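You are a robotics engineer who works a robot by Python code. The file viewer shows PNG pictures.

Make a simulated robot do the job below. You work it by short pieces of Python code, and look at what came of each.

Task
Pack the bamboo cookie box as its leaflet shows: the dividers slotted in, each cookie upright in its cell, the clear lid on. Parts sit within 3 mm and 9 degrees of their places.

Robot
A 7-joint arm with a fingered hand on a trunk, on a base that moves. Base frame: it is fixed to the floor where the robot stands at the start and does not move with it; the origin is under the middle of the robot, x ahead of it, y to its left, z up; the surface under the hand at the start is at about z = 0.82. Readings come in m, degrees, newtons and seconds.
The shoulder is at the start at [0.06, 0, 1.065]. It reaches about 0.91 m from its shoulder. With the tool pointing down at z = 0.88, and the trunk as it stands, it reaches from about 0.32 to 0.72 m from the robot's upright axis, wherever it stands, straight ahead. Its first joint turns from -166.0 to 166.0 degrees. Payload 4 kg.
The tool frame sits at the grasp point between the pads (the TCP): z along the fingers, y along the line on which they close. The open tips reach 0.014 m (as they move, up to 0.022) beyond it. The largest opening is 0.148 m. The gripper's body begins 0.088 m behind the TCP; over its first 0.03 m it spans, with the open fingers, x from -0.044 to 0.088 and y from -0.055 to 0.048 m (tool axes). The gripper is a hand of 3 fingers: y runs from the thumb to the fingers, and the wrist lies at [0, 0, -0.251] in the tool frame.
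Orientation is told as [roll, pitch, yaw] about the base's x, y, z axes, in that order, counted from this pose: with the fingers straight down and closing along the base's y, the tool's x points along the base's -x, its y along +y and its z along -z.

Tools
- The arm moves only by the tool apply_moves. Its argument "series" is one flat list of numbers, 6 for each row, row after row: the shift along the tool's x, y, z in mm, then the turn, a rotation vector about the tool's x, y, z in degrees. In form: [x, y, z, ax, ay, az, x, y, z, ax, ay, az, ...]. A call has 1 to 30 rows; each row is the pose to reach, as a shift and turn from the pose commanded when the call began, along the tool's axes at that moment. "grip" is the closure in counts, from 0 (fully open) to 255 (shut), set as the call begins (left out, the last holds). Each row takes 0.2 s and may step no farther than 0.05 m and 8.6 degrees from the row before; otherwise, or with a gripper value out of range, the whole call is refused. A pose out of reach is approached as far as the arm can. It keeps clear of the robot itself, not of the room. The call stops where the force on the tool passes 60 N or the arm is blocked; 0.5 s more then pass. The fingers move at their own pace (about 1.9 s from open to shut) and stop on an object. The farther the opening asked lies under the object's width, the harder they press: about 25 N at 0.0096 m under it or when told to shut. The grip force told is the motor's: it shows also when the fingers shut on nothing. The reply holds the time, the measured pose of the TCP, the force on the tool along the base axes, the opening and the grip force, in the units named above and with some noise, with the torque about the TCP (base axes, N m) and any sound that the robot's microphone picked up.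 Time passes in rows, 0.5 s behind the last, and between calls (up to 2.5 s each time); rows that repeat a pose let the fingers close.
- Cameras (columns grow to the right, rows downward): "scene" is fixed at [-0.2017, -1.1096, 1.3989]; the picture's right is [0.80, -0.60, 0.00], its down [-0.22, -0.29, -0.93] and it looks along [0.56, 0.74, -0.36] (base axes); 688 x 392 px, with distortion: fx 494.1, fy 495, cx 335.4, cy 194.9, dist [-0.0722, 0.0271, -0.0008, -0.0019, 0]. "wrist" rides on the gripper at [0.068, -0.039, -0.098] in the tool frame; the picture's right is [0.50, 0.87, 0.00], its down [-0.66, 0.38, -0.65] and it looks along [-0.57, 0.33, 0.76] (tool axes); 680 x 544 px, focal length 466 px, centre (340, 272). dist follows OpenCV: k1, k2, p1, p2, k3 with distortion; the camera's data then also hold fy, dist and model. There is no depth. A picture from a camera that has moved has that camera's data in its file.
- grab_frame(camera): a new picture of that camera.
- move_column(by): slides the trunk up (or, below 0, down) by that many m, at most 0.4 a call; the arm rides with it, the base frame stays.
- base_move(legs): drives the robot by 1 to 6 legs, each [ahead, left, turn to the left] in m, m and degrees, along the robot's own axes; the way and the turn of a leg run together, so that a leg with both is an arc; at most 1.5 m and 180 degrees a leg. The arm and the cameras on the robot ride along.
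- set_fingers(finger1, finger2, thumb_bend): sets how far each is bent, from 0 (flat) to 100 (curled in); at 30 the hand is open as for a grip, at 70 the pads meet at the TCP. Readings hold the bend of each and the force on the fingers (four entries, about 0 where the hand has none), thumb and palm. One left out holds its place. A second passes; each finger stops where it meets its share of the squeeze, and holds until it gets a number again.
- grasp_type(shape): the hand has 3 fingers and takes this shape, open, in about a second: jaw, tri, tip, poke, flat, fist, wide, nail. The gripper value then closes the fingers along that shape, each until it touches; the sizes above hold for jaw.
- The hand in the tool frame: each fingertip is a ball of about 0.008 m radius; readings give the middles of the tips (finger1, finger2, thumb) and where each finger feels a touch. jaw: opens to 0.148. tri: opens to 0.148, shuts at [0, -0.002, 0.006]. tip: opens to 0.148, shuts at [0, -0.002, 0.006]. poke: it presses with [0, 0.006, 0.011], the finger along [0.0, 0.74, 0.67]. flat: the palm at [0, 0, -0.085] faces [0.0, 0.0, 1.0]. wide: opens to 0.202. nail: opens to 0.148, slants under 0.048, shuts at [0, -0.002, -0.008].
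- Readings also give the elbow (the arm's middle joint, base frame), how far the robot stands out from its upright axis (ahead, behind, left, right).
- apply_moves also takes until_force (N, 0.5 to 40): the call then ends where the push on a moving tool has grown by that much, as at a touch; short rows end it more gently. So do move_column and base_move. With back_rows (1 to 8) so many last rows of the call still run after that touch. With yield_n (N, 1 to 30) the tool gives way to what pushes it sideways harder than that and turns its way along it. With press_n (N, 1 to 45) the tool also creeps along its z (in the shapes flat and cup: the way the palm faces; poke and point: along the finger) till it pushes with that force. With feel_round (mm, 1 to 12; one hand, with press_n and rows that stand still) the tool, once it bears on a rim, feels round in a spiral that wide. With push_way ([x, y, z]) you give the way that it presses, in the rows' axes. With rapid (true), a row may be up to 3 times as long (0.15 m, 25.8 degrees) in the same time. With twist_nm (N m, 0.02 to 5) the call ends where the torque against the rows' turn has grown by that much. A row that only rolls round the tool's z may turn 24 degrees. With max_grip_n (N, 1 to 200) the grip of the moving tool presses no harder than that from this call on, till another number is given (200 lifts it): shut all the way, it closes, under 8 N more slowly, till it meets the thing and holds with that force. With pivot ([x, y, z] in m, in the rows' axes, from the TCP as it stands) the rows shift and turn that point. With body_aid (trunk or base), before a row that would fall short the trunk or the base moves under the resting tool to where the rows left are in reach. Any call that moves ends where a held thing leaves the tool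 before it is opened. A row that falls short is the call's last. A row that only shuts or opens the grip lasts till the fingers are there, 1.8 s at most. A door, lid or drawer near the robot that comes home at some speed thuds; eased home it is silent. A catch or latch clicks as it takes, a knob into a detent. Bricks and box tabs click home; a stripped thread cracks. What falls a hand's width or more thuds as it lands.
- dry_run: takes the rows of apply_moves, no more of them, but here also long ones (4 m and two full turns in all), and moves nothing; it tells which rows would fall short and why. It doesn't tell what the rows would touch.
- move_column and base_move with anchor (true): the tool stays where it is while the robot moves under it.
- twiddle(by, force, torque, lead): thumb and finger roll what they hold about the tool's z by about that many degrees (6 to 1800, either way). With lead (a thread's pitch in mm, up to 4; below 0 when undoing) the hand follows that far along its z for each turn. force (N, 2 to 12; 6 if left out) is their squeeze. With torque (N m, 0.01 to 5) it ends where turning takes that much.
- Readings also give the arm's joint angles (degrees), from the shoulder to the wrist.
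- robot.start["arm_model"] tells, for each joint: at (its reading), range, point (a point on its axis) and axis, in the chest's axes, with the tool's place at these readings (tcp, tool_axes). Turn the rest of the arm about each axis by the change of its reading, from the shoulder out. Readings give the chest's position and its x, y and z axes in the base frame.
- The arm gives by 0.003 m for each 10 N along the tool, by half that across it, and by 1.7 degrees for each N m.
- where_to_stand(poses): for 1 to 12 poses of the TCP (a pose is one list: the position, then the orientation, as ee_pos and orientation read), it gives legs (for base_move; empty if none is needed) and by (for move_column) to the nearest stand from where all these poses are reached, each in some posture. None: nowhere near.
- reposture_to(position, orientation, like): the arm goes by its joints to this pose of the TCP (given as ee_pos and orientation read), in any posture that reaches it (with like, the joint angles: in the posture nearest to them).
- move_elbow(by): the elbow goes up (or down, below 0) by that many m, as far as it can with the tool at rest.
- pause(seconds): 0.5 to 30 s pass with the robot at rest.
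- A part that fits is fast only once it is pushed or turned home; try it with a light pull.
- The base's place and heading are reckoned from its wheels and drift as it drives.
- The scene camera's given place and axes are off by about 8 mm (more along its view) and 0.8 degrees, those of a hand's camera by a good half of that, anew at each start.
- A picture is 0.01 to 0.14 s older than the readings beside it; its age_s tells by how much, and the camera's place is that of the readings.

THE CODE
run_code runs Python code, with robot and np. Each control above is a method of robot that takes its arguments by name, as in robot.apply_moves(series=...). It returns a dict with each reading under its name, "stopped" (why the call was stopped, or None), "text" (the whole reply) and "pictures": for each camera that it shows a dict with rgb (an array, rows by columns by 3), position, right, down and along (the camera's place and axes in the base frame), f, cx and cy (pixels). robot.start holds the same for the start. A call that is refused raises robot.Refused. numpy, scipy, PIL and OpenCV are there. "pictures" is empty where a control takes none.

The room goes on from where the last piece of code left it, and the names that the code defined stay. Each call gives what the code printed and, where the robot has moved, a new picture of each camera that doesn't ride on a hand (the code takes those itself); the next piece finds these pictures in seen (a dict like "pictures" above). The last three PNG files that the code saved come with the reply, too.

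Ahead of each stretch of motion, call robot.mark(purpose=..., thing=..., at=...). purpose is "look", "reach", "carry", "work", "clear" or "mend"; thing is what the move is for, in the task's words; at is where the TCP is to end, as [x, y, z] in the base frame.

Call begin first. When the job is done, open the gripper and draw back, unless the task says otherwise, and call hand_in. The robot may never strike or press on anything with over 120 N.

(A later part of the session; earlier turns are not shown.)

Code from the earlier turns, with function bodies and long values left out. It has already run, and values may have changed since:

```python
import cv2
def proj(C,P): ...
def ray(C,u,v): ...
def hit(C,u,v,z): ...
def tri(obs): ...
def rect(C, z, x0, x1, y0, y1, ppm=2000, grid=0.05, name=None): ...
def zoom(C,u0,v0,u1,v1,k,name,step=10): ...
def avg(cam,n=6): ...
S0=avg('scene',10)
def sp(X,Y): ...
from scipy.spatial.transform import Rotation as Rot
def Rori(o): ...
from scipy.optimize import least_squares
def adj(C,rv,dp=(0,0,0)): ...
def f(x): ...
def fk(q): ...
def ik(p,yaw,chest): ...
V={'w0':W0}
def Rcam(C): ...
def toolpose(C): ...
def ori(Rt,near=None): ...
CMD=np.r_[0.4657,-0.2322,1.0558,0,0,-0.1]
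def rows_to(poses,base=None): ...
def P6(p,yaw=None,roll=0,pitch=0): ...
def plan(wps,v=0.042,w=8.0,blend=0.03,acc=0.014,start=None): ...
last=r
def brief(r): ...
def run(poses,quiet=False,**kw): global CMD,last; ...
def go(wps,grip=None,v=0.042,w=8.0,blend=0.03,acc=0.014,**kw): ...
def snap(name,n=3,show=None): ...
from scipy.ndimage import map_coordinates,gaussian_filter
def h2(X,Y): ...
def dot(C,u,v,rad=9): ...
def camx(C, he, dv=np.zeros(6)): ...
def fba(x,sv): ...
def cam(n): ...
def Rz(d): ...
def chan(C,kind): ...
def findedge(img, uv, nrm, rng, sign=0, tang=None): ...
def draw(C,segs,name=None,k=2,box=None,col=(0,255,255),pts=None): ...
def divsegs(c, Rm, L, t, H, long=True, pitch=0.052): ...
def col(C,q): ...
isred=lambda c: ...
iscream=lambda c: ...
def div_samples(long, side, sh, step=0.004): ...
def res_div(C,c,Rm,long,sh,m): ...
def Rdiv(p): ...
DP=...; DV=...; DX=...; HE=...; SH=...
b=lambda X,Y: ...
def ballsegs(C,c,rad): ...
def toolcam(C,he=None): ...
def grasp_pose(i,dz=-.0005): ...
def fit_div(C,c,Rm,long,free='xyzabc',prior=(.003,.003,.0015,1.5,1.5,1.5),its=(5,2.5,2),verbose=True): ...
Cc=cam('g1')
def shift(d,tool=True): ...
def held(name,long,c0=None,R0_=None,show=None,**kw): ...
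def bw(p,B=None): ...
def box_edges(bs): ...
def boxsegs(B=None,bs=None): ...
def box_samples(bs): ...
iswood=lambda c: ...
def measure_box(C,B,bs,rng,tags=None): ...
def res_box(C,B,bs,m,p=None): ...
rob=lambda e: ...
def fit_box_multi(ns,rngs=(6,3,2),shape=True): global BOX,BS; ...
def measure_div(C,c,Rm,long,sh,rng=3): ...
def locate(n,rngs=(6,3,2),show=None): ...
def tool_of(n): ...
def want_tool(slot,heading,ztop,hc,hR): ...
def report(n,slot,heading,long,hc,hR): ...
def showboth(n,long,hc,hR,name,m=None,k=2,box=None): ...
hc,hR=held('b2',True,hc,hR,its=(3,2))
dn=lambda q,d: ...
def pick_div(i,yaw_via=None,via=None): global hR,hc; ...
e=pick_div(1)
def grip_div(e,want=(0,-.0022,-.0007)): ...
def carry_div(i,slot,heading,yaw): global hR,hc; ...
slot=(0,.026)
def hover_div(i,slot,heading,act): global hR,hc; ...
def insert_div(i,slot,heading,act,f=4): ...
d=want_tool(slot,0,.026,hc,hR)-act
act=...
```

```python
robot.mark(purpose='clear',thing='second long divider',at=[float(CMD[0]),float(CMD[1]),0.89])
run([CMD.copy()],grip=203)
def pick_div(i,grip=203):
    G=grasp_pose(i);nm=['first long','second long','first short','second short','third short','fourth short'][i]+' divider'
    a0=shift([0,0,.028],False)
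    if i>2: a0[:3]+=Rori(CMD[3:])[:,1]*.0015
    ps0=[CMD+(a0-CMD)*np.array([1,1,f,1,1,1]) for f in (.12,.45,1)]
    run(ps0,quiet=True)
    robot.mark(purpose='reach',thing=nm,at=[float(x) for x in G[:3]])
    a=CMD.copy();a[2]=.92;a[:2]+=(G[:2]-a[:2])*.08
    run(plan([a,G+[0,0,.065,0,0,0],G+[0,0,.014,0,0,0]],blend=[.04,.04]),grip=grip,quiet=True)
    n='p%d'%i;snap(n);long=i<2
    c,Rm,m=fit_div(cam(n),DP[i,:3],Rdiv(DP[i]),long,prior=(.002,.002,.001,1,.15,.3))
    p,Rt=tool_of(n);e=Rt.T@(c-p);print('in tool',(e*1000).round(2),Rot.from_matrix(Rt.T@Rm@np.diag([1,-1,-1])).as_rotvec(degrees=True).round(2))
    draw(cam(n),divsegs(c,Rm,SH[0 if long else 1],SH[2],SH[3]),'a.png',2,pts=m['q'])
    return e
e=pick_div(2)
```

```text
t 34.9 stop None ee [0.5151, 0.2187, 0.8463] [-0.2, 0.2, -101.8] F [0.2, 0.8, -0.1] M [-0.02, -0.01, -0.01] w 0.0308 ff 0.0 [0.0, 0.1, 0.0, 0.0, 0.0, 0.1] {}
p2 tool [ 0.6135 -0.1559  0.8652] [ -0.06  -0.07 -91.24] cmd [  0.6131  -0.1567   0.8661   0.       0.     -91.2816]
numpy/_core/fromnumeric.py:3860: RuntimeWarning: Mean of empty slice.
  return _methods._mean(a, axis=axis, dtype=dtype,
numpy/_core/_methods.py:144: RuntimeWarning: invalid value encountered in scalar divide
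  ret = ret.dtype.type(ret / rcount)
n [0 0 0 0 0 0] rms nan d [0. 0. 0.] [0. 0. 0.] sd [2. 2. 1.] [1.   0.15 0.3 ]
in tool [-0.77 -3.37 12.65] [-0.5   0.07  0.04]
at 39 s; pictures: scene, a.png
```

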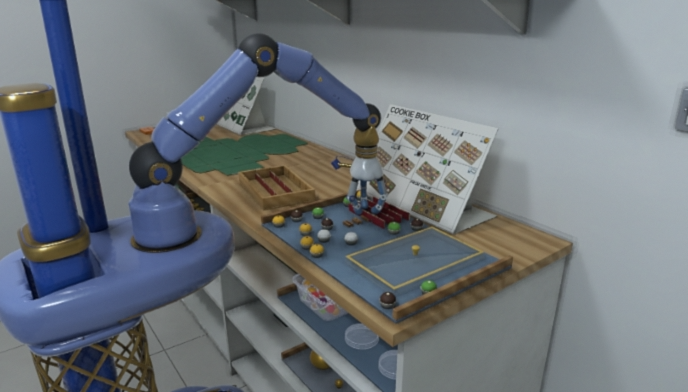

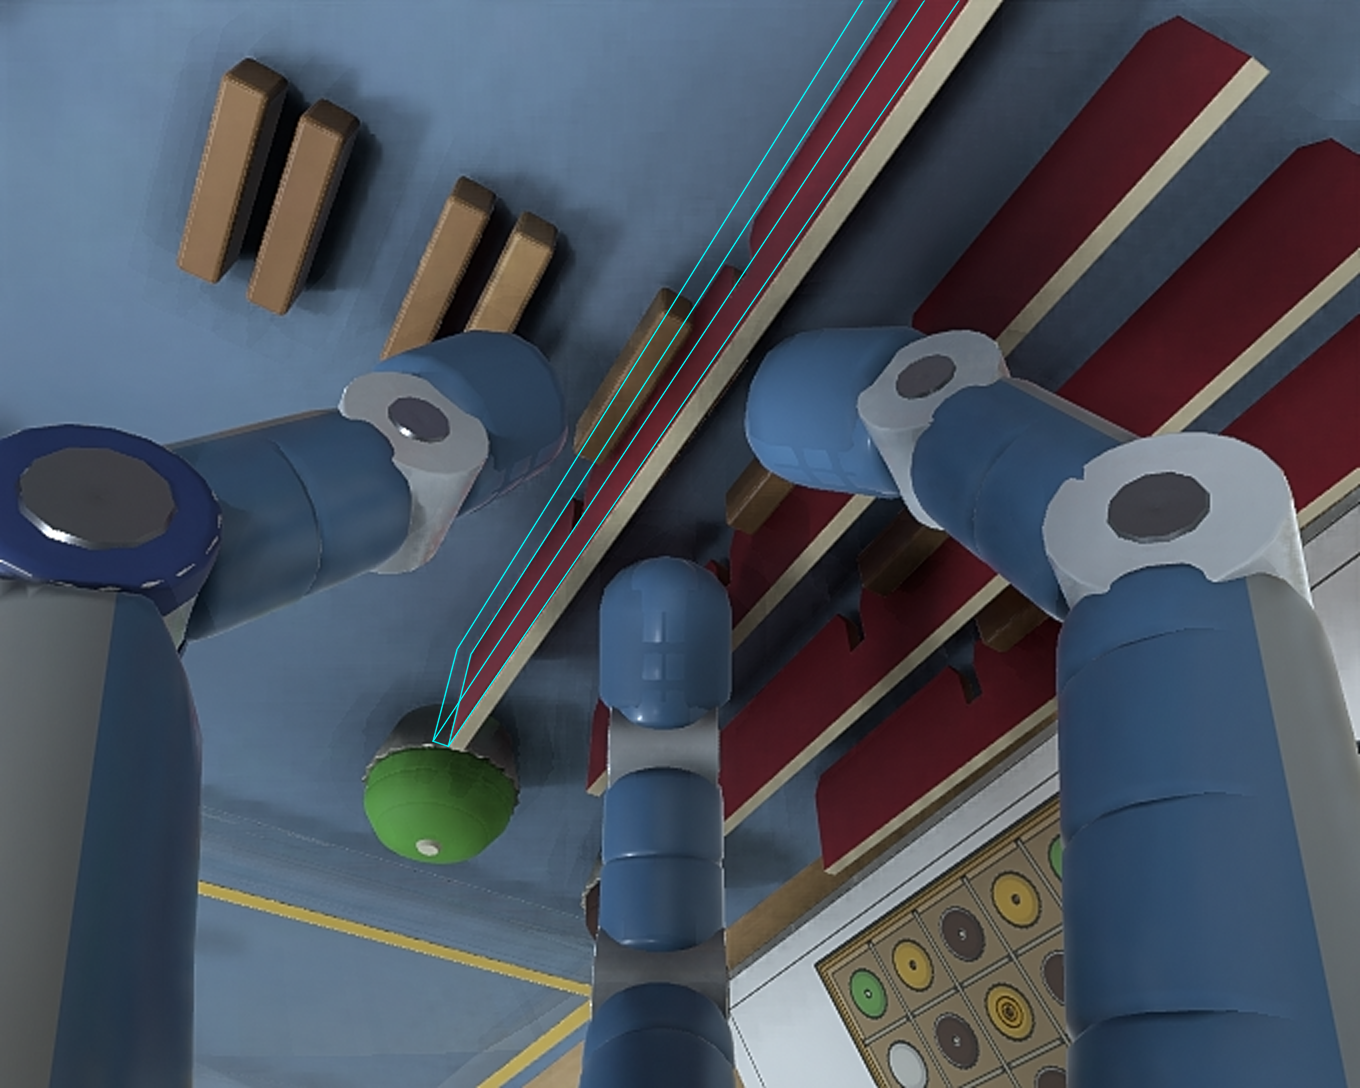

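```python
Sn=avg('scene',8)
def shiftof(A,B,box):
    u0,v0,u1,v1=box;a=cv2.cvtColor(A['rgb'],cv2.COLOR_RGB2GRAY).astype(np.float32);b=cv2.cvtColor(B['rgb'],cv2.COLOR_RGB2GRAY).astype(np.float32)
    Wm=np.eye(2,3,dtype=np.float32)
    cc,Wm=cv2.findTransformECC(a[v0:v1,u0:u1],b[v0:v1,u0:u1],Wm,cv2.MOTION_TRANSLATION,(3,100,1e-6),None,3);return round(cc,3),Wm[:,2].round(2)
for nm,b in {'lid':(350,240,490,295),'cookies':(290,222,335,262),'rail':(380,270,500,325),'leaflet':(400,110,490,200),'boxfront':(255,198,315,212),'table':(520,225,580,270),'far':(205,65,270,135)}.items():print(nm,*shiftof(S0,Sn,b))
Cc=cam('p2');print('g3',proj(Cc,DX[2]),dot(Cc,*h2(427,847)))
for i in (2,3,4,5):
    c,Rm,m=fit_div(Cc,DP[i,:3]+[.003,0,-.001],Rdiv(DP[i]),False,its=(7,4,2),prior=(.002,.002,.002,1,.15,.3));print(i,((c-DP[i,:3])*1000).round(2))
for n in V:
    if 'r' in V[n]:
        rr=V[n]['r'];a,b=fk(rr['joint angles']);print(n,rr['robot x, y, heading'],rr['chest position'],((np.array(rr['ee_pos'])-V[n]['cmd'][:3])*1000).round(1),((toolpose(V[n])[0]-V[n]['cmd'][:3])*1000).round(1),((a+[.0301,-.0583,1.0649]-V[n]['cmd'][:3])*1000).round(1))
```

```text
lid 0.948 [ 0.5  -0.12]
cookies 0.958 [ 0.34 -0.01]
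rail 0.986 [ 0.32 -0.06]
leaflet 0.993 [ 0.03 -0.04]
boxfront 0.967 [ 0.07 -0.06]
table 1.0 [-0.03 -0.  ]
Traceback (most recent call last):
  File "code28", line 7, in <module>
    for nm,b in {'lid':(350,240,490,295),'cookies':(290,222,335,262),'rail':(380,270,500,325),'leaflet':(400,110,490,200),'boxfront':(255,198,315,212),'table':(520,225,580,270),'far':(205,65,270,135)}.items():print(nm,*shiftof(S0,Sn,b))
                                                                                                                                                                                                                           ~~~~~~~^^^^^^^^^
  File "code28", line 6, in shiftof
    cc,Wm=cv2.findTransformECC(a[v0:v1,u0:u1],b[v0:v1,u0:u1],Wm,cv2.MOTION_TRANSLATION,(3,100,1e-6),None,3);return round(cc,3),Wm[:,2].round(2)
          ~~~~~~~~~~~~~~~~~~~~^^^^^^^^^^^^^^^^^^^^^^^^^^^^^^^^^^^^^^^^^^^^^^^^^^^^^^^^^^^^^^^^^^^^^^^^^^^^^
cv2.error: OpenCV(4.12.0) /io/opencv/modules/video/src/ecc.cpp:589: error: (-7:Iterations do not converge) The algorithm stopped before its convergence. The correlation is going to be minimized. Images may be uncorrelated or non-overlapped in function 'findTransformECC'
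at 39 s; pictures: none, as the robot has not moved
```

```python
Cc=cam('p2');print('g3',proj(Cc,DX[2]),dot(Cc,*h2(427,847)))
for i in (2,3,4,5):
    c,Rm,m=fit_div(Cc,DP[i,:3]+[.003,0,-.001],Rdiv(DP[i]),False,its=(7,4,2),prior=(.002,.002,.002,1,.15,.3));print(i,((c-DP[i,:3])*1000).round(2))
for n in V:
    if 'r' in V[n]:
        rr=V[n]['r'];a,b=fk(rr['joint angles']);print(n,rr['robot x, y, heading'],rr['chest position'],((np.array(rr['ee_pos'])-V[n]['cmd'][:3])*1000).round(1),((toolpose(V[n])[0]-V[n]['cmd'][:3])*1000).round(1),((a+[.0301,-.0583,1.0649]-V[n]['cmd'][:3])*1000).round(1))
# all dividers still in their stands, as one rigid group
def locate_tray(n,ids,x0=None,rngs=(7,4,2)):
    Cc=cam(n);x=np.zeros(4) if x0 is None else x0.copy();o=np.array([.62,-.157,0])
    f=lambda x,i:(Rz(x[3])@(DP[i,:3]-o)+o+x[:3],Rz(x[3])@Rdiv(DP[i]))
    for rng in rngs:
        M={i:measure_div(Cc,*f(x,i),i<2,SH,rng) for i in ids}
        s=least_squares(lambda x:np.concatenate([rob(res_div(Cc,*f(x,i),i<2,SH,M[i])/np.where(np.isin(M[i]['ty'],(2,4)),1.2,.5)) for i in ids]+[x/[.005,.003,.0015,.5]]),x,x_scale=[.001,.001,.001,.1]);x=s.x
    print('tray',[len(M[i]['idx']) for i in ids],(x*[1e3,1e3,1e3,1]).round(2),'cost',round(s.cost,1));return x,f
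TX,ftray=locate_tray('p2',[2,3,4,5],np.array([.003,0,-.001,0]))
sg=[]
for i in (2,3,4,5):sg+=divsegs(*ftray(TX,i),SH[1],SH[2],SH[3])
draw(Cc,sg,'a.png',2)
p,Rt=tool_of('p2');e=Rt.T@(ftray(TX,2)[0]-p);print(e*1000)
```

```text
g3 [[210.44694667 421.75827136]] (np.float64(212.76024470047886), np.float64(423.5564093453509))
n [36 37 18  3  3  0] rms 0.1 d [-2.42 -0.96 -0.45] [ 0.44 -0.01 -0.38] sd [1.13 0.26 0.82] [0.25 0.15 0.05]
2 [ 3.91 -2.44 -1.45]
n [13 13  7  6  6  0] rms 0.13 d [-0.64 -0.42  0.9 ] [ 0.14 -0.01 -0.4 ] sd [0.05 0.14 0.21] [0.34 0.14 0.09]
3 [ 3.4  -0.64 -0.09]
n [25 23 20  0  3  0] rms 0.16 d [ 1.87 -1.57 -0.53] [ 0.56 -0.06 -0.22] sd [1.12 0.71 0.83] [0.4  0.13 0.12]
4 [ 4.62  1.83 -1.52]
n [19 18 16  3  3  0] rms 0.09 d [-0.89 -0.63  0.91] [ 0.12 -0.08 -0.36] sd [1.07 0.88 0.8 ] [0.48 0.13 0.15]
5 [ 3.6  -0.9  -0.09]
w2 [0.0276, -0.0594, 0.1] [0.0297, -0.0578, 1.0649] [-0.6  1.5  0.3] [0.2 1.5 0.2] [-0.9  2.2  0.6]
w3 [0.0276, -0.0593, 0.1] [0.0297, -0.0578, 1.0649] [0.3 1.1 1.1] [-0.4  0.5  0.5] [-0.4  1.3  1.5]
g1 [0.0276, -0.0594, 0.1] [0.0297, -0.0578, 1.0649] [-1.4 -0.1 -0.4] [-0.9  0.2 -1.2] [-2.1  0.3 -0.4]
g2 [0.0276, -0.0594, 0.1] [0.031, -0.0574, 1.0648] [-0.3 -0.2 -0. ] [-0.4  0.4 -0.5] [-0.7  0.4 -0. ]
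g3 [0.0276, -0.0594, 0.1] [0.0309, -0.0576, 1.0648] [0.2 0.3 1. ] [ 0.1 -1.  -0.9] [-0.1  0.2  0.3]
b1 [0.0276, -0.0594, 0.1] [0.0309, -0.0575, 1.0648] [-1.5 -0.7 -1.1] [-0.9 -0.7 -0.2] [-1.6 -1.   0.2]
b2 [0.0276, -0.0594, 0.1] [0.0309, -0.0574, 1.0648] [-1.4 -0.7 -0.9] [-1.1 -0.6 -0.7] [-2.2 -0.4 -0.2]
b3 [0.0276, -0.0593, 0.1] [0.0308, -0.0574, 1.0648] [-0.6  0.8  1.6] [-0.3  0.2  1.1] [-0.7  0.7  1.6]
b4 [0.0276, -0.0593, 0.1] [0.0309, -0.0574, 1.0648] [-0.   0.1  1. ] [-1.1  0.1  0.1] [-1.1  0.3  0.9]
p1 [0.0276, -0.0594, 0.1] [0.0308, -0.0574, 1.0648] [-0.6 -2.1  1.1] [-0.7 -0.2 -0.9] [-1.1 -0.5  1.2]
c1 [0.0276, -0.0594, 0.1] [0.0309, -0.0574, 1.0648] [-1.2 -1.3  0.2] [-0.  -1.7 -0.9] [-0.3 -1.4  1. ]
h1 [0.0276, -0.0594, 0.1] [0.0309, -0.0574, 1.0648] [-1.1 -0.2  0.4] [-0.7 -0.5 -1.6] [-1.  -0.4  0.3]
i1 [0.0276, -0.0594, 0.1] [0.031, -0.0573, 1.0648] [1.2 0.3 0.1] [-0.7  0.3 -0.6] [-0.3  0.5  1. ]
p2 [0.0276, -0.0594, 0.1] [0.0309, -0.0576, 1.0645] [ 1.3  1.1 -1.4] [ 0.4  0.8 -0.9] [ 0.5  1.3 -0.3]
tray [95, 45, 69, 59] [ 3.52 -0.53 -0.2  -0.36] cost 26.7
[-1.16255306  0.1704863  12.84174844]
at 39 s; pictures: a.png
```

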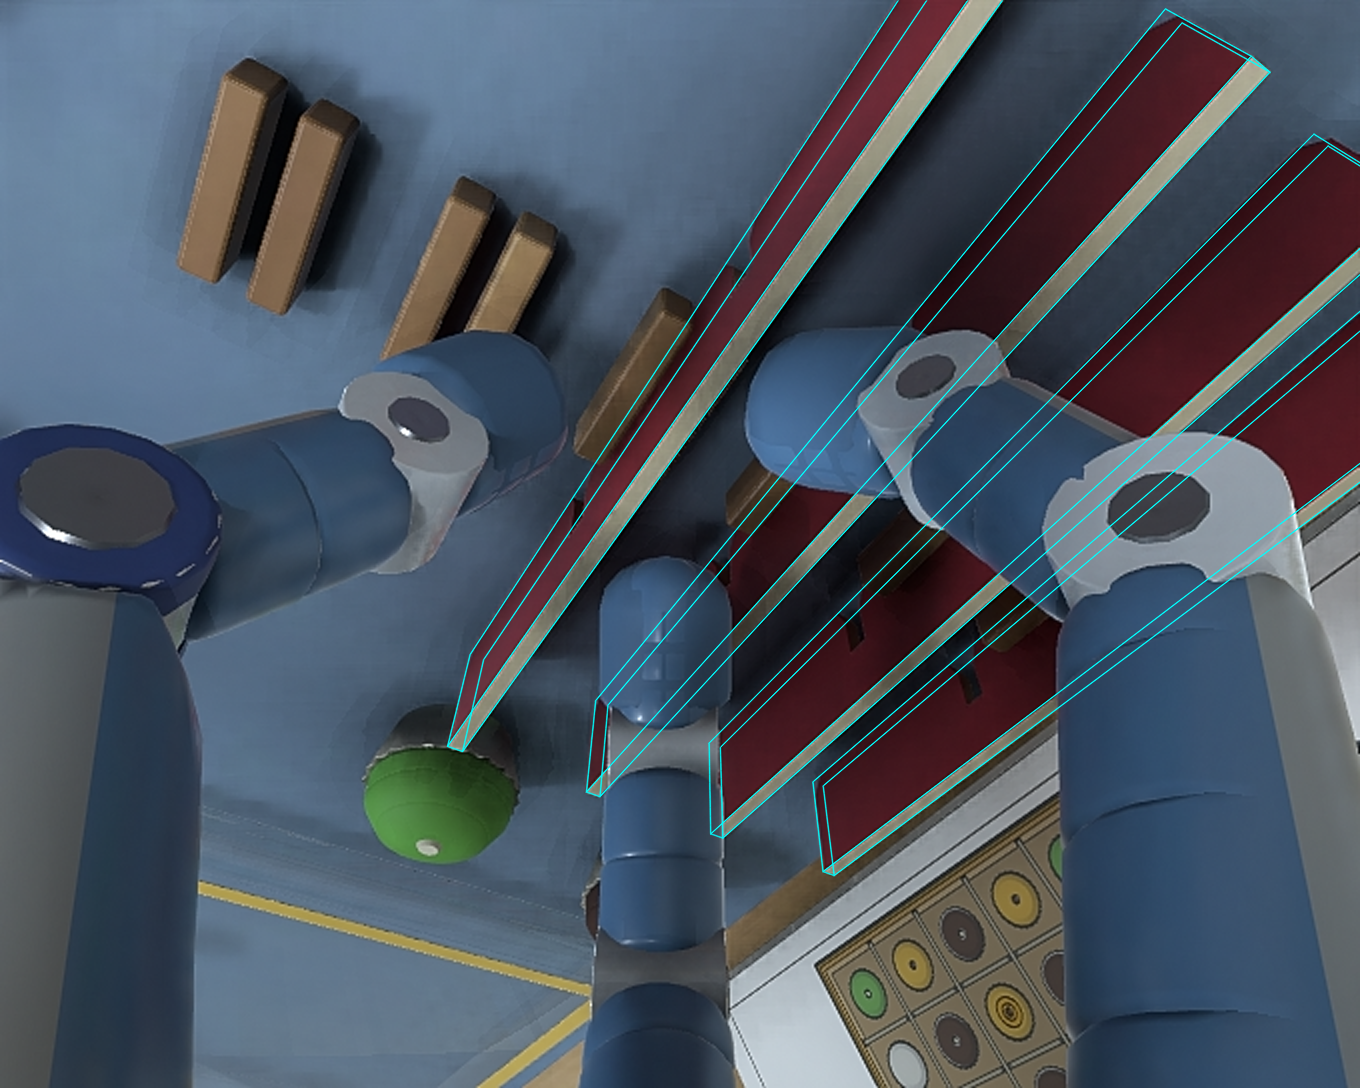

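```python
def grip_div(e,want=(0,-.003,-.0003),dyaw=0):
    q=shift(e-np.array(want));q[5]+=dyaw;q1=q.copy();q1[2]+=.008
    run([q1,dn(q1,.006),q],quiet=True)
    run([CMD.copy(),shift([0,-.001,0]),shift([0,-.002,0]),shift([0,-.002,0])],grip=255);print(last['fingertips'])
grip_div(e,dyaw=-.35)
slot=(-.078,0);act=carry_div(2,slot,90,-11.6)
```

```text
t 42.2 stop None ee [0.6162, -0.1575, 0.8528] [0.2, -0.2, -91.8] F [-0.7, -0.9, -0.1] M [-0.02, -0.05, 0.03] w 0.0031 ff 24.7 [0.1, 0.0, 0.1, 0.0, 23.2, 0.1] {'touch': [None, None, [0.0003, -0.004, 0.0047]]}
[[0.0046, 0.0035, 0.0048], [-0.0065, 0.0041, 0.0056], [-0.0001, -0.0089, 0.0046]]
t 46.0 stop None ee [0.5209, 0.1365, 0.904] [-0.1, 0.0, -11.7] F [-0.8, 0.9, 0.7] M [-0.01, 0.02, 0.03] w 0.0031 ff 25.0 [0.0, 0.1, 0.0, 0.0, 22.8, 0.1] {'touch': [None, None, [0.0002, -0.0034, 0.005]]}
c2 tool [0.5215 0.1353 0.903 ] [ -0.08  -0.   -11.87] cmd [  0.5222   0.1373   0.9029   0.       0.     -11.6024]
locate c2 166 med 0.17 [-0.01 -0.07 -0.01] [ 0.1   0.37 -0.11] sd [0.03 0.04 0.02] [0.05 0.05 0.07]
n [18 13 12  0  3  0] rms 0.26 d [-0.07 -0.1  -2.57] [-0.95  0.51 -0.93] sd [2.26 0.32 0.94] [0.3  0.79 0.27]
held in tool [-0.87 -1.3   1.87] [-0.95 -0.51  0.93]
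 end -1 bottom [-0.11  2.89 19.26] top [ 0.14  3.26 43.26]
 end 1 bottom [-0.15 -0.45 17.65] top [ 0.1  -0.09 41.64]
at 46 s; pictures: scene, a.png
```

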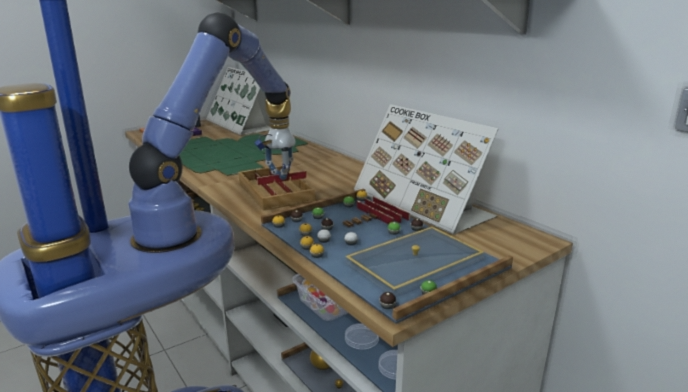

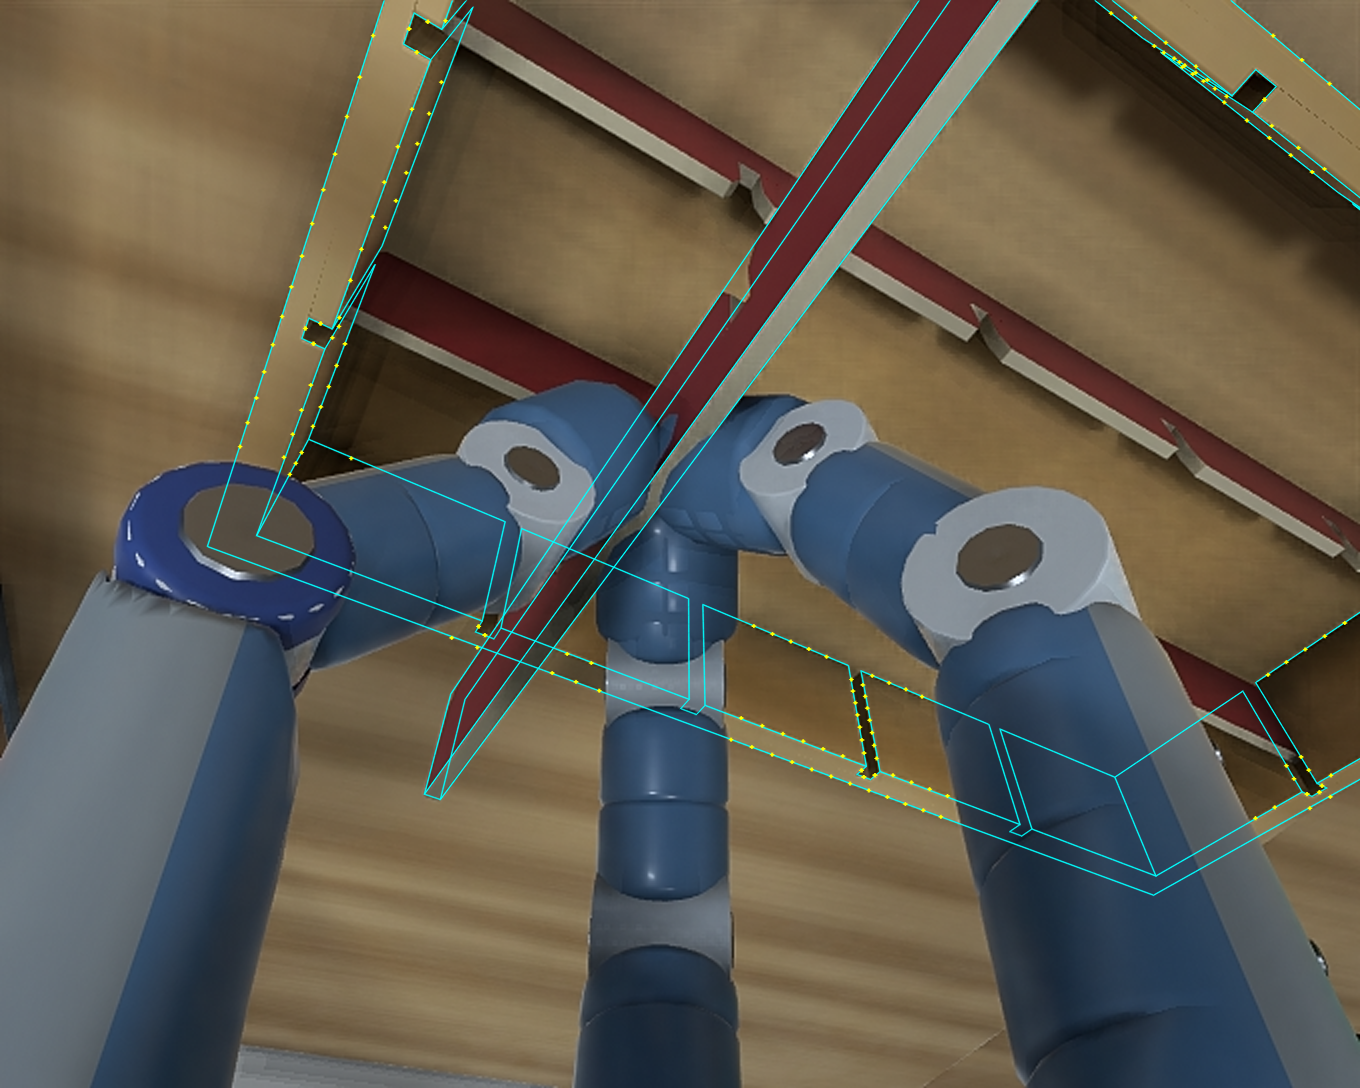

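```python
V['c2']['rgb']=avg('wrist',10)['rgb']
Cg=dict(V['c2']);Cg['rgb']=(255*(V['c2']['rgb']/255.)**.7).astype(np.uint8)
zoom(Cg,195,250,335,410,8,'a.png');zoom(Cg,320,0,530,220,6,'b.png')
```

```text
at 46 s; pictures: a.png, b.png
```

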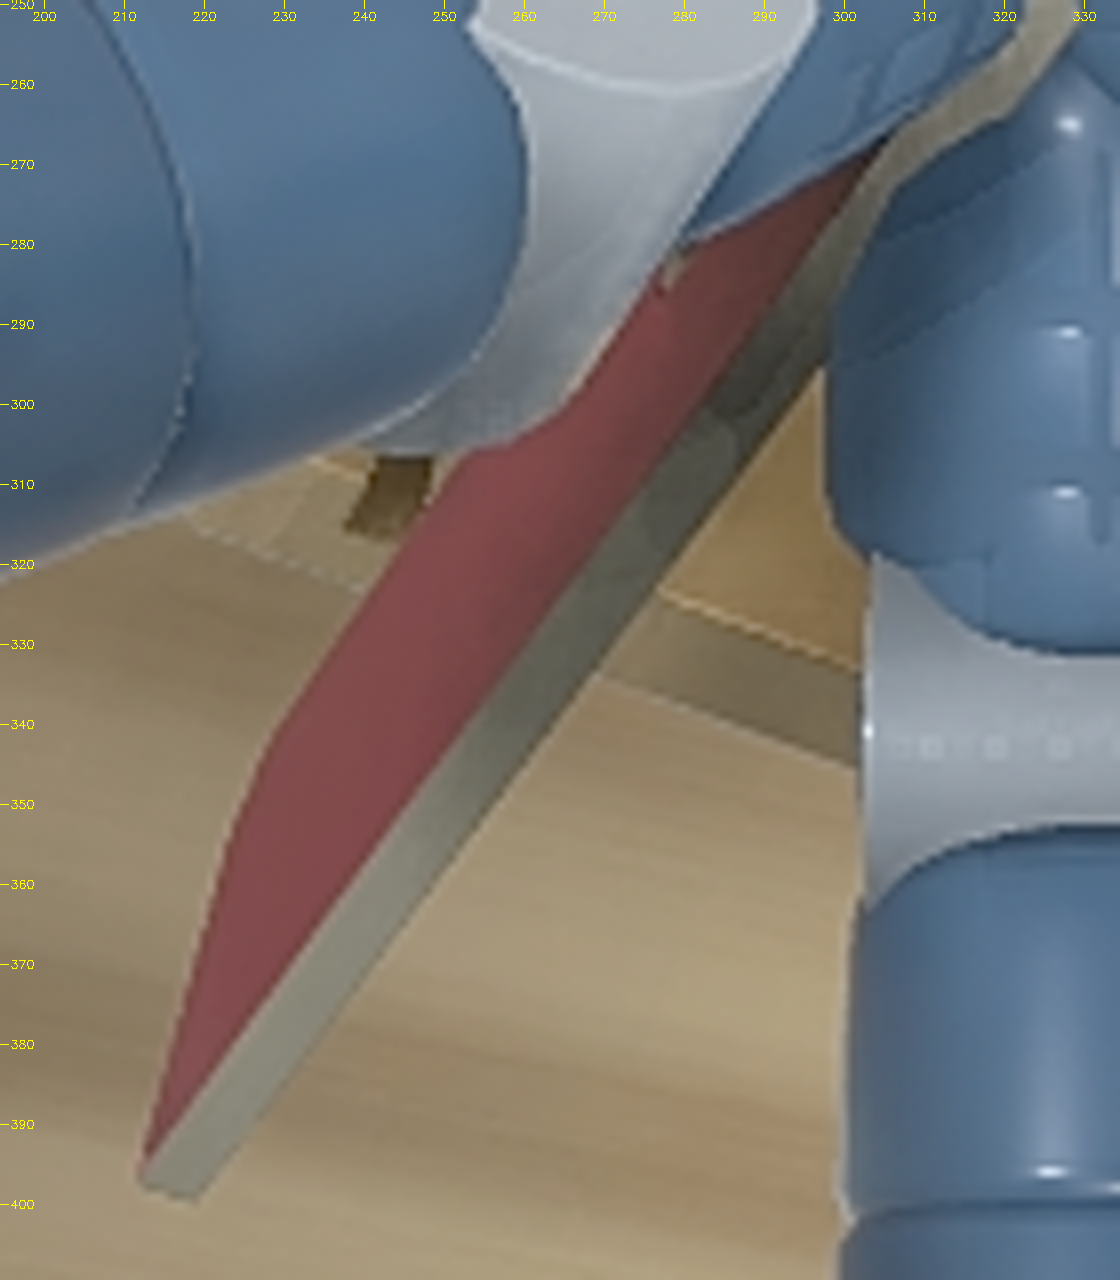

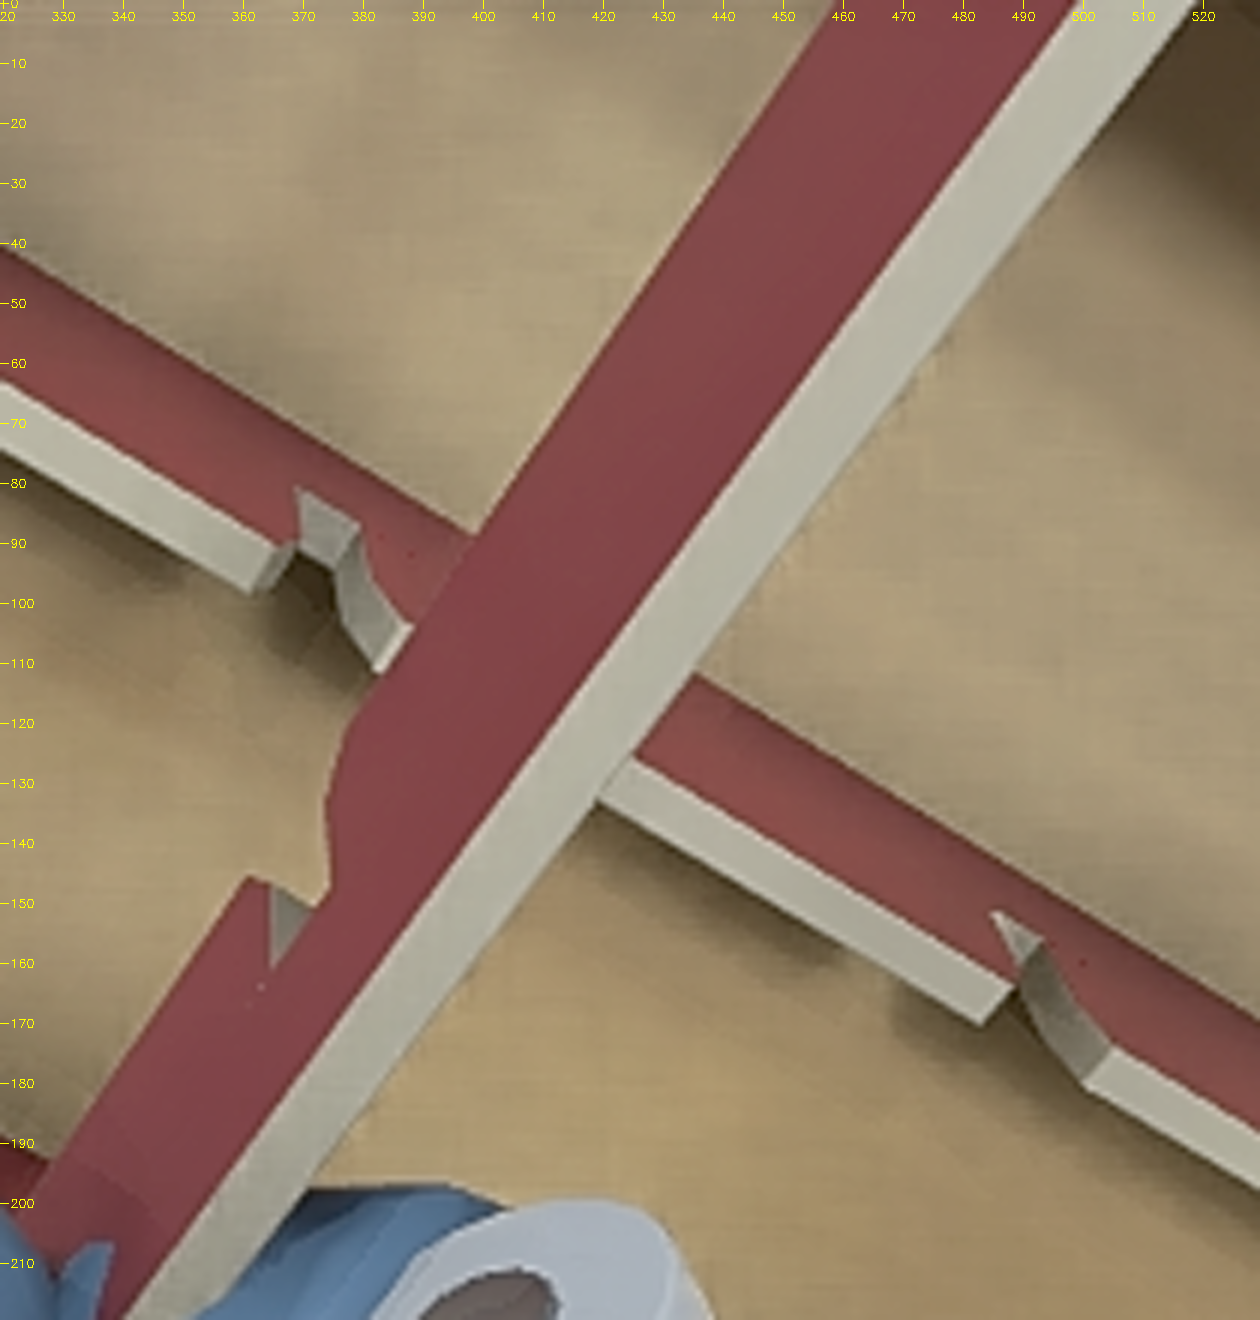

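```python
def findedge_rgb(C,uv,nrm,rng):
    t=np.arange(-rng-2,rng+2.01,.25);tg=np.stack([-nrm[:,1],nrm[:,0]],1);im=C['rgb'].astype(float);prof=0
    for a in (-1,-.5,0,.5,1):
        q=uv[:,None,:]+t[None,:,None]*nrm[:,None,:]+a*tg[:,None,:]
        prof=prof+np.stack([map_coordinates(im[...,i],[q[...,1],q[...,0]],order=1,mode='nearest') for i in range(3)],-1)/5
    return t,prof
redc=lambda c:(c[...,0]>c[...,1]*1.6)&(c[...,0]>c[...,2]*1.25)&(c[...,0]>28)&(c[...,2]>c[...,1]*.85)
creamc=lambda c:(c[...,1]>30)&(c[...,1]>c[...,0]*.88)&(c[...,1]<c[...,0]*1.12)&(c[...,2]>c[...,0]*.68)&(c[...,2]<c[...,1]*1.0)
_cache={}
def div_samples(long,side,sh,step=.003):
    key=(long,side,tuple(sh))
    if key in _cache:return _cache[key]
    Ll,Ls,t,H,pit,nw,sw,nd=sh;L=Ll if long else Ls;L0=.26 if long else .157
    xs=np.arange(-L0/2+.003,L0/2-.002,step);nc=np.array([-1.5,-.5,.5,1.5] if long else [-.5,.5])
    free=np.abs(xs[:,None]-nc*.052).min(1)>.0065;out=[]
    for x in xs[free] if long else xs:
        out.append(((x,side*t/2,0),(1,0,0),(0,-side,0),0));out.append(((x,-side*t/2,0),(1,0,0),(0,side,0),1))
    for x in xs if long else xs[free]:
        if abs(x)>.019 and abs(x)<L0/2-.006: out.append(((x,side*t/2,-H),(1,0,0),(0,0,1),2))
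    for e in (-1,1):
        for y in (-.0004,0,.0004):out.append(((e*L/2,y,0),(0,1,0),(-e,0,0),3))
        for z in (.005,.007,.009,.011,.013,.015,.017):out.append(((e*L/2,side*t/2,-z),(0,0,1),(-e,0,0),4))
    for c in nc:
        for e in(-1,1):
            if long:
                for k in range(2):out.append(((c*pit+e*nw/2,0,0),(0,1,0),(e,0,0),5))
            else:
                for z in (.015,.016,.017):out.append(((c*pit+e*sw/2,side*t/2,-z),(0,0,1),(e,0,0),6))
        if not long:
            for x in (-.0005,0,.0005):out.append(((c*pit+x,side*t/2,-nd),(1,0,0),(0,0,1),7))
    a=list(zip(*out));res=[np.array(x,float) for x in a[:3]]+[np.array(a[3])]
    if len(_cache)>200:_cache.clear()
    _cache[key]=res;return res
def measure_div(C,c,Rm,long,sh,rng=3):
    loc=Rm.T@(C['position']-c);side=np.sign(loc[1]);p,d,inw,ty=div_samples(long,side,sh)
    Pw=c+p@Rm.T;uv=proj(C,Pw);tg=proj(C,Pw+d@Rm.T*1e-4)-uv;tg/=np.linalg.norm(tg,axis=1)[:,None]+1e-12
    n=np.stack([-tg[:,1],tg[:,0]],1);n*=np.sign(((proj(C,Pw+inw@Rm.T*1e-4)-uv)*n).sum(1))[:,None]
    t,prof=findedge_rgb(C,uv,n,rng);cr=np.isin(ty,(0,1,3,5))
    g=np.linalg.norm(prof[:,6:]-prof[:,:-6],axis=2);tt=t[3:-3];k=np.arange(3,len(t)-3)
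    ci=prof[:,np.clip(k+8,0,len(t)-1)];co=prof[:,np.clip(k-8,0,len(t)-1)]
    good=np.where(cr[:,None],creamc(ci),redc(ci)&~redc(co));good&=np.where((ty==0)[:,None],redc(co),True)&(np.abs(tt)<=rng)[None]
    good[:,1:-1]&=(g[:,1:-1]>=g[:,2:])&(g[:,1:-1]>=g[:,:-2])
    gs=g*good;i=gs.argmax(1);st=gs.max(1);off=np.zeros(len(uv))
    for j in range(len(uv)):
        lo,hi=max(i[j]-5,0),i[j]+6;w=np.clip(g[j,lo:hi]-.55*g[j,i[j]],0,None);off[j]=(w*tt[lo:hi]).sum()/max(w.sum(),1e-9)
    q=uv+n*off[:,None];ok=(q[:,0]>4)&(q[:,0]<675)&(q[:,1]>4)&(q[:,1]<539)&(st>14)
    ok&=~((ty==3)&((loc[0]-p[:,0])*(-inw[:,0])>0))
    if np.linalg.norm(C['position'])<.2: ok&=np.abs(p[:,0])>.017
    return dict(side=side,idx=np.where(ok)[0],q=q[ok],n=n[ok],ty=ty[ok])
SH=np.array([.2625,.1587,.003,.024,.052,.008,.0044,.012])
def fit_div(C,c,Rm,long,prior=(.003,.003,.0015,1.5,1.5,1.5),its=(5,2.5,2),verbose=True):
    pr=np.array(prior,float);pr[3:]=np.radians(pr[3:]);x=np.zeros(6)
    f=lambda x:(c+Rm@x[:3],Rm@Rot.from_rotvec(x[3:]).as_matrix())
    for rng in its:
        m=measure_div(C,*f(x),long,SH,rng)
        s=least_squares(lambda x:np.r_[rob(res_div(C,*f(x),long,SH,m)/.4),x/pr],x,x_scale=pr);x=s.x
    sd=np.sqrt(np.diag(np.linalg.inv(s.jac.T@s.jac)))
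    if verbose: print('n',np.bincount(m['ty'],minlength=8),'med',np.median(np.abs(res_div(C,*f(x),long,SH,m))).round(2),'sd',(sd[:3]*1000).round(2),np.degrees(sd[3:]).round(2))
    return (*f(x),m)
# shape from the views before anything was moved (w1,w2,w3,g1); free pose per view
ns=['w1','w2','w3','g1'];DV.setdefault('g1',np.array([0,0,0,0,0,.0009]))
DP[:,4]=-.3
for rng in (3,2):
    M={(n,i):measure_div(cam(n),DP[i,:3],Rdiv(DP[i]),i<2,SH,rng) for n in ns for i in range(6)}
    def fj(x):
        he=x[:6];dv=x[6:30].reshape(-1,6);sh=x[30:38];dp=x[38:68].reshape(6,5)
        Cs={n:camx(V[n],he,dv[i]) for i,n in enumerate(ns)}
        r=[rob(res_div(Cs[n],dp[i,:3],Rdiv(dp[i]),i<2,sh,m)/.4) for (n,i),m in M.items()]
        r+=[(he-HE)[:3]/np.radians(.03),(he-HE)[3:]/.0001,dp[:,4]/.5,(sh-SH)/.001,[(sh[4]-.052)/.00002]]
        for i,n in enumerate(ns): r+=[dv[i,:3]/np.radians(.07),dv[i,3:]/.0006]
        return np.concatenate(r)
    x0=np.r_[HE,np.ravel([DV[n] for n in ns]),SH,DP.ravel()];xs=np.full(len(x0),.001);xs[38:68]=np.tile([.001,.001,.001,.1,.5],6)
    s=least_squares(fj,x0,x_scale=xs,max_nfev=8);x=s.x;SH=x[30:38];DP=x[38:68].reshape(6,5)
    for i,n in enumerate(ns):DV[n]=x[6+6*i:12+6*i]
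print(s.cost,len(s.fun),(SH*1000).round(2),np.degrees(x[:3]).round(2),x[3:6]*1000);print(DP.round(4))
hc,hR=held('c2',False,hc,hR,its=(4,3,2),show='a.png');act=report('c2',slot,90,False,hc,hR)
```

```text
178.21805534995502 3403 [262.82 158.82   3.06  24.05  52.     8.02   4.09  11.76] [ 0.15 -0.01 -0.22] [1.17385066 2.1145779  0.02297699]
[[ 0.5477 -0.1552  0.8517 88.731  -0.245 ]
 [ 0.5776 -0.1558  0.8517 88.7341 -0.3602]
 [ 0.6106 -0.1566  0.8517 88.7402 -0.4268]
 [ 0.6406 -0.1572  0.8516 88.7454 -0.4728]
 [ 0.6706 -0.1579  0.8516 88.7417 -0.5362]
 [ 0.7005 -0.1586  0.8515 88.7347 -0.7437]]
n [36 37 17  3  7  0  6  6] med 0.12 sd [0.21 0.18 0.5 ] [0.13 0.28 0.09]
held in tool [-0.69 -1.52  1.23] [-1.   -0.4   0.88]
 end -1 bottom [ 0.12  3.01 19.7 ] top [ 0.32  3.39 43.74]
 end 1 bottom [ 0.08 -0.17 18.4 ] top [ 0.29  0.21 42.45]
at 46 s; pictures: a.png
```

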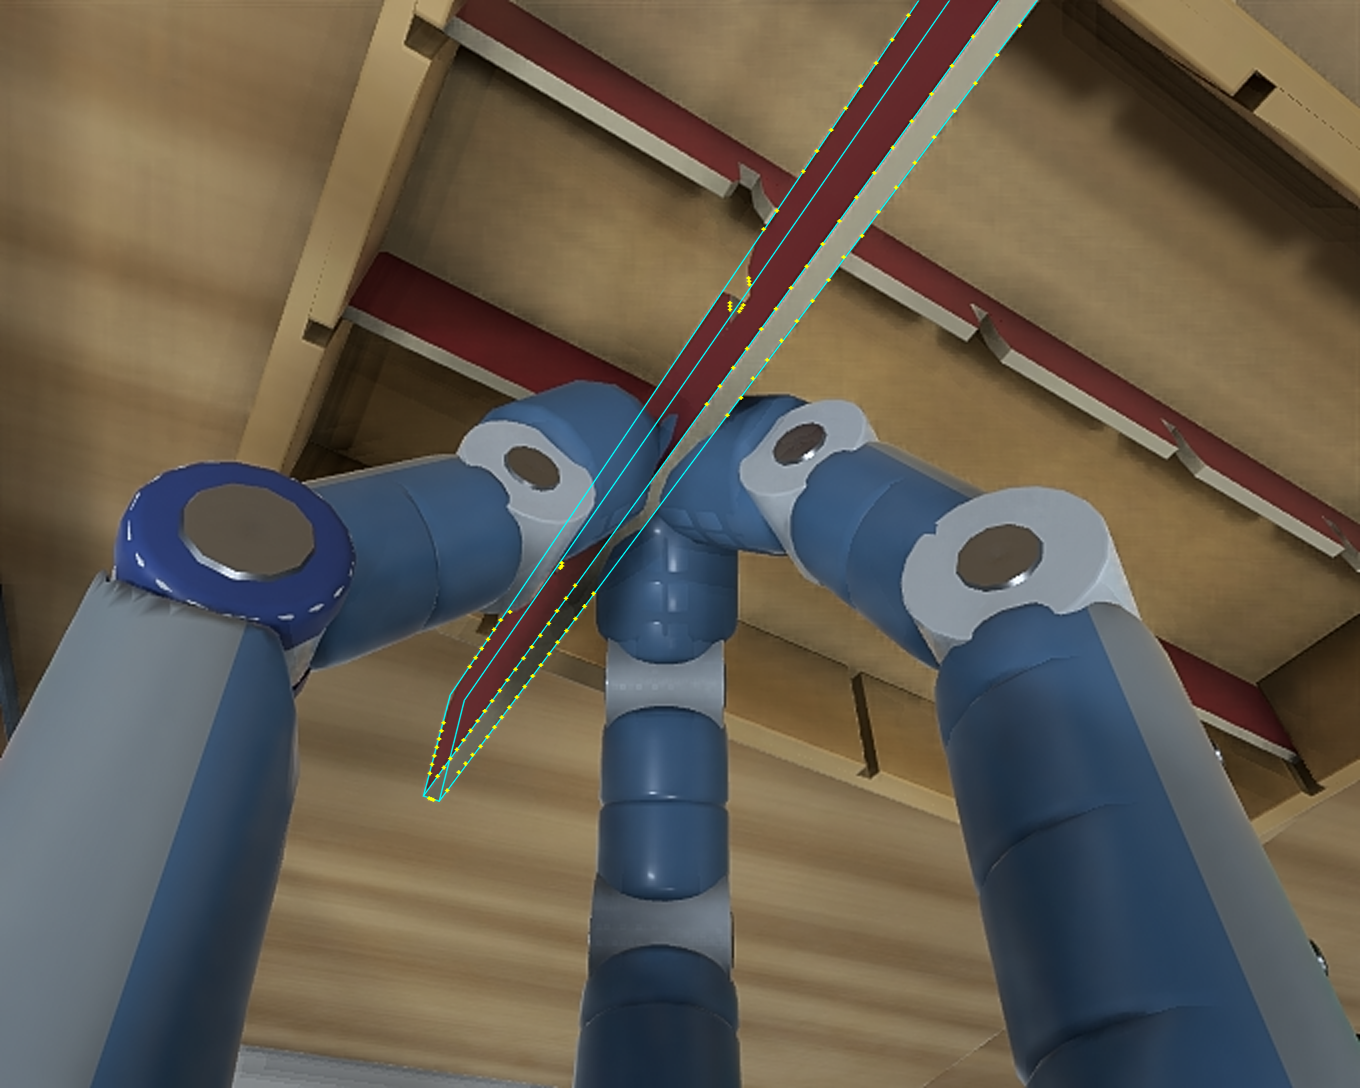

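```python
act=hover_div(2,slot,90,act)
d=want_tool(slot,90,.026,hc,hR)-act
if np.abs(d[:2]).max()<.0015 and abs(d[5])<.5: act=insert_div(2,slot,90,act)
```

```text
h2 tool [0.5227 0.1382 0.8859] [ -0.96   0.49 -10.7 ] cmd [  0.5228   0.139    0.8873  -0.9248   0.4825 -10.4614]
locate h2 155 med 0.2 [-0.07 -0.07  0.02] [-0.06 -0.84  1.04] sd [0.03 0.04 0.02] [0.04 0.04 0.06]
n [37 36 17  3  7  0  6  5] med 0.15 sd [0.2  0.17 0.5 ] [0.14 0.28 0.09]
held in tool [-0.71 -1.42  1.5 ] [-0.91 -0.46  0.92]
 end -1 bottom [-0.42 -0.1   2.87] top [-0.4  -0.15 26.92]
 end 1 bottom [-0.42 -0.08  2.69] top [-0.4  -0.12 26.75]
corr [-0.42 -0.06 -0.83  0.11  0.06 -0.01]
t 49.4 stop stopped in row 9: the force on the tool changed by as much as was asked; the commanded pose now lies on the row's line, as far along as the tool got ee [0.5232, 0.1393, 0.8672] [-0.8, 0.6, -10.5] F [0.7, -1.1, 1.7] M [0.03, 0.16, 0.04] w 0.0036 ff 25.1 [0.0, 0.1, 0.1, 0.0, 24.4, 0.0] {'touch': [None, None, [0.0002, -0.0047, 0.0055]]}
i2 tool [0.5243 0.1373 0.8648] [ -1.05   0.64 -10.64] cmd [  0.5232   0.1393   0.8672  -0.8154   0.5428 -10.468 ]
locate i2 128 med 0.21 [ 0.04 -0.1   0.  ] [-1.55  0.38  0.87] sd [0.03 0.05 0.03] [0.03 0.03 0.08]
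n [10  7  1  0  0  0  5  0] med 0.75 sd [0.59 0.33 0.85] [0.53 0.48 0.31]
held in tool [ 0.09 -2.03  2.24] [-1.99  0.17  2.53]
 end -1 bottom [  0.69   1.96 -20.16] top [0.39 2.37 3.89]
 end 1 bottom [  0.61  -2.36 -18.15] top [ 0.32 -1.95  5.9 ]
at 49 s; pictures: scene, a.png, b.png
```

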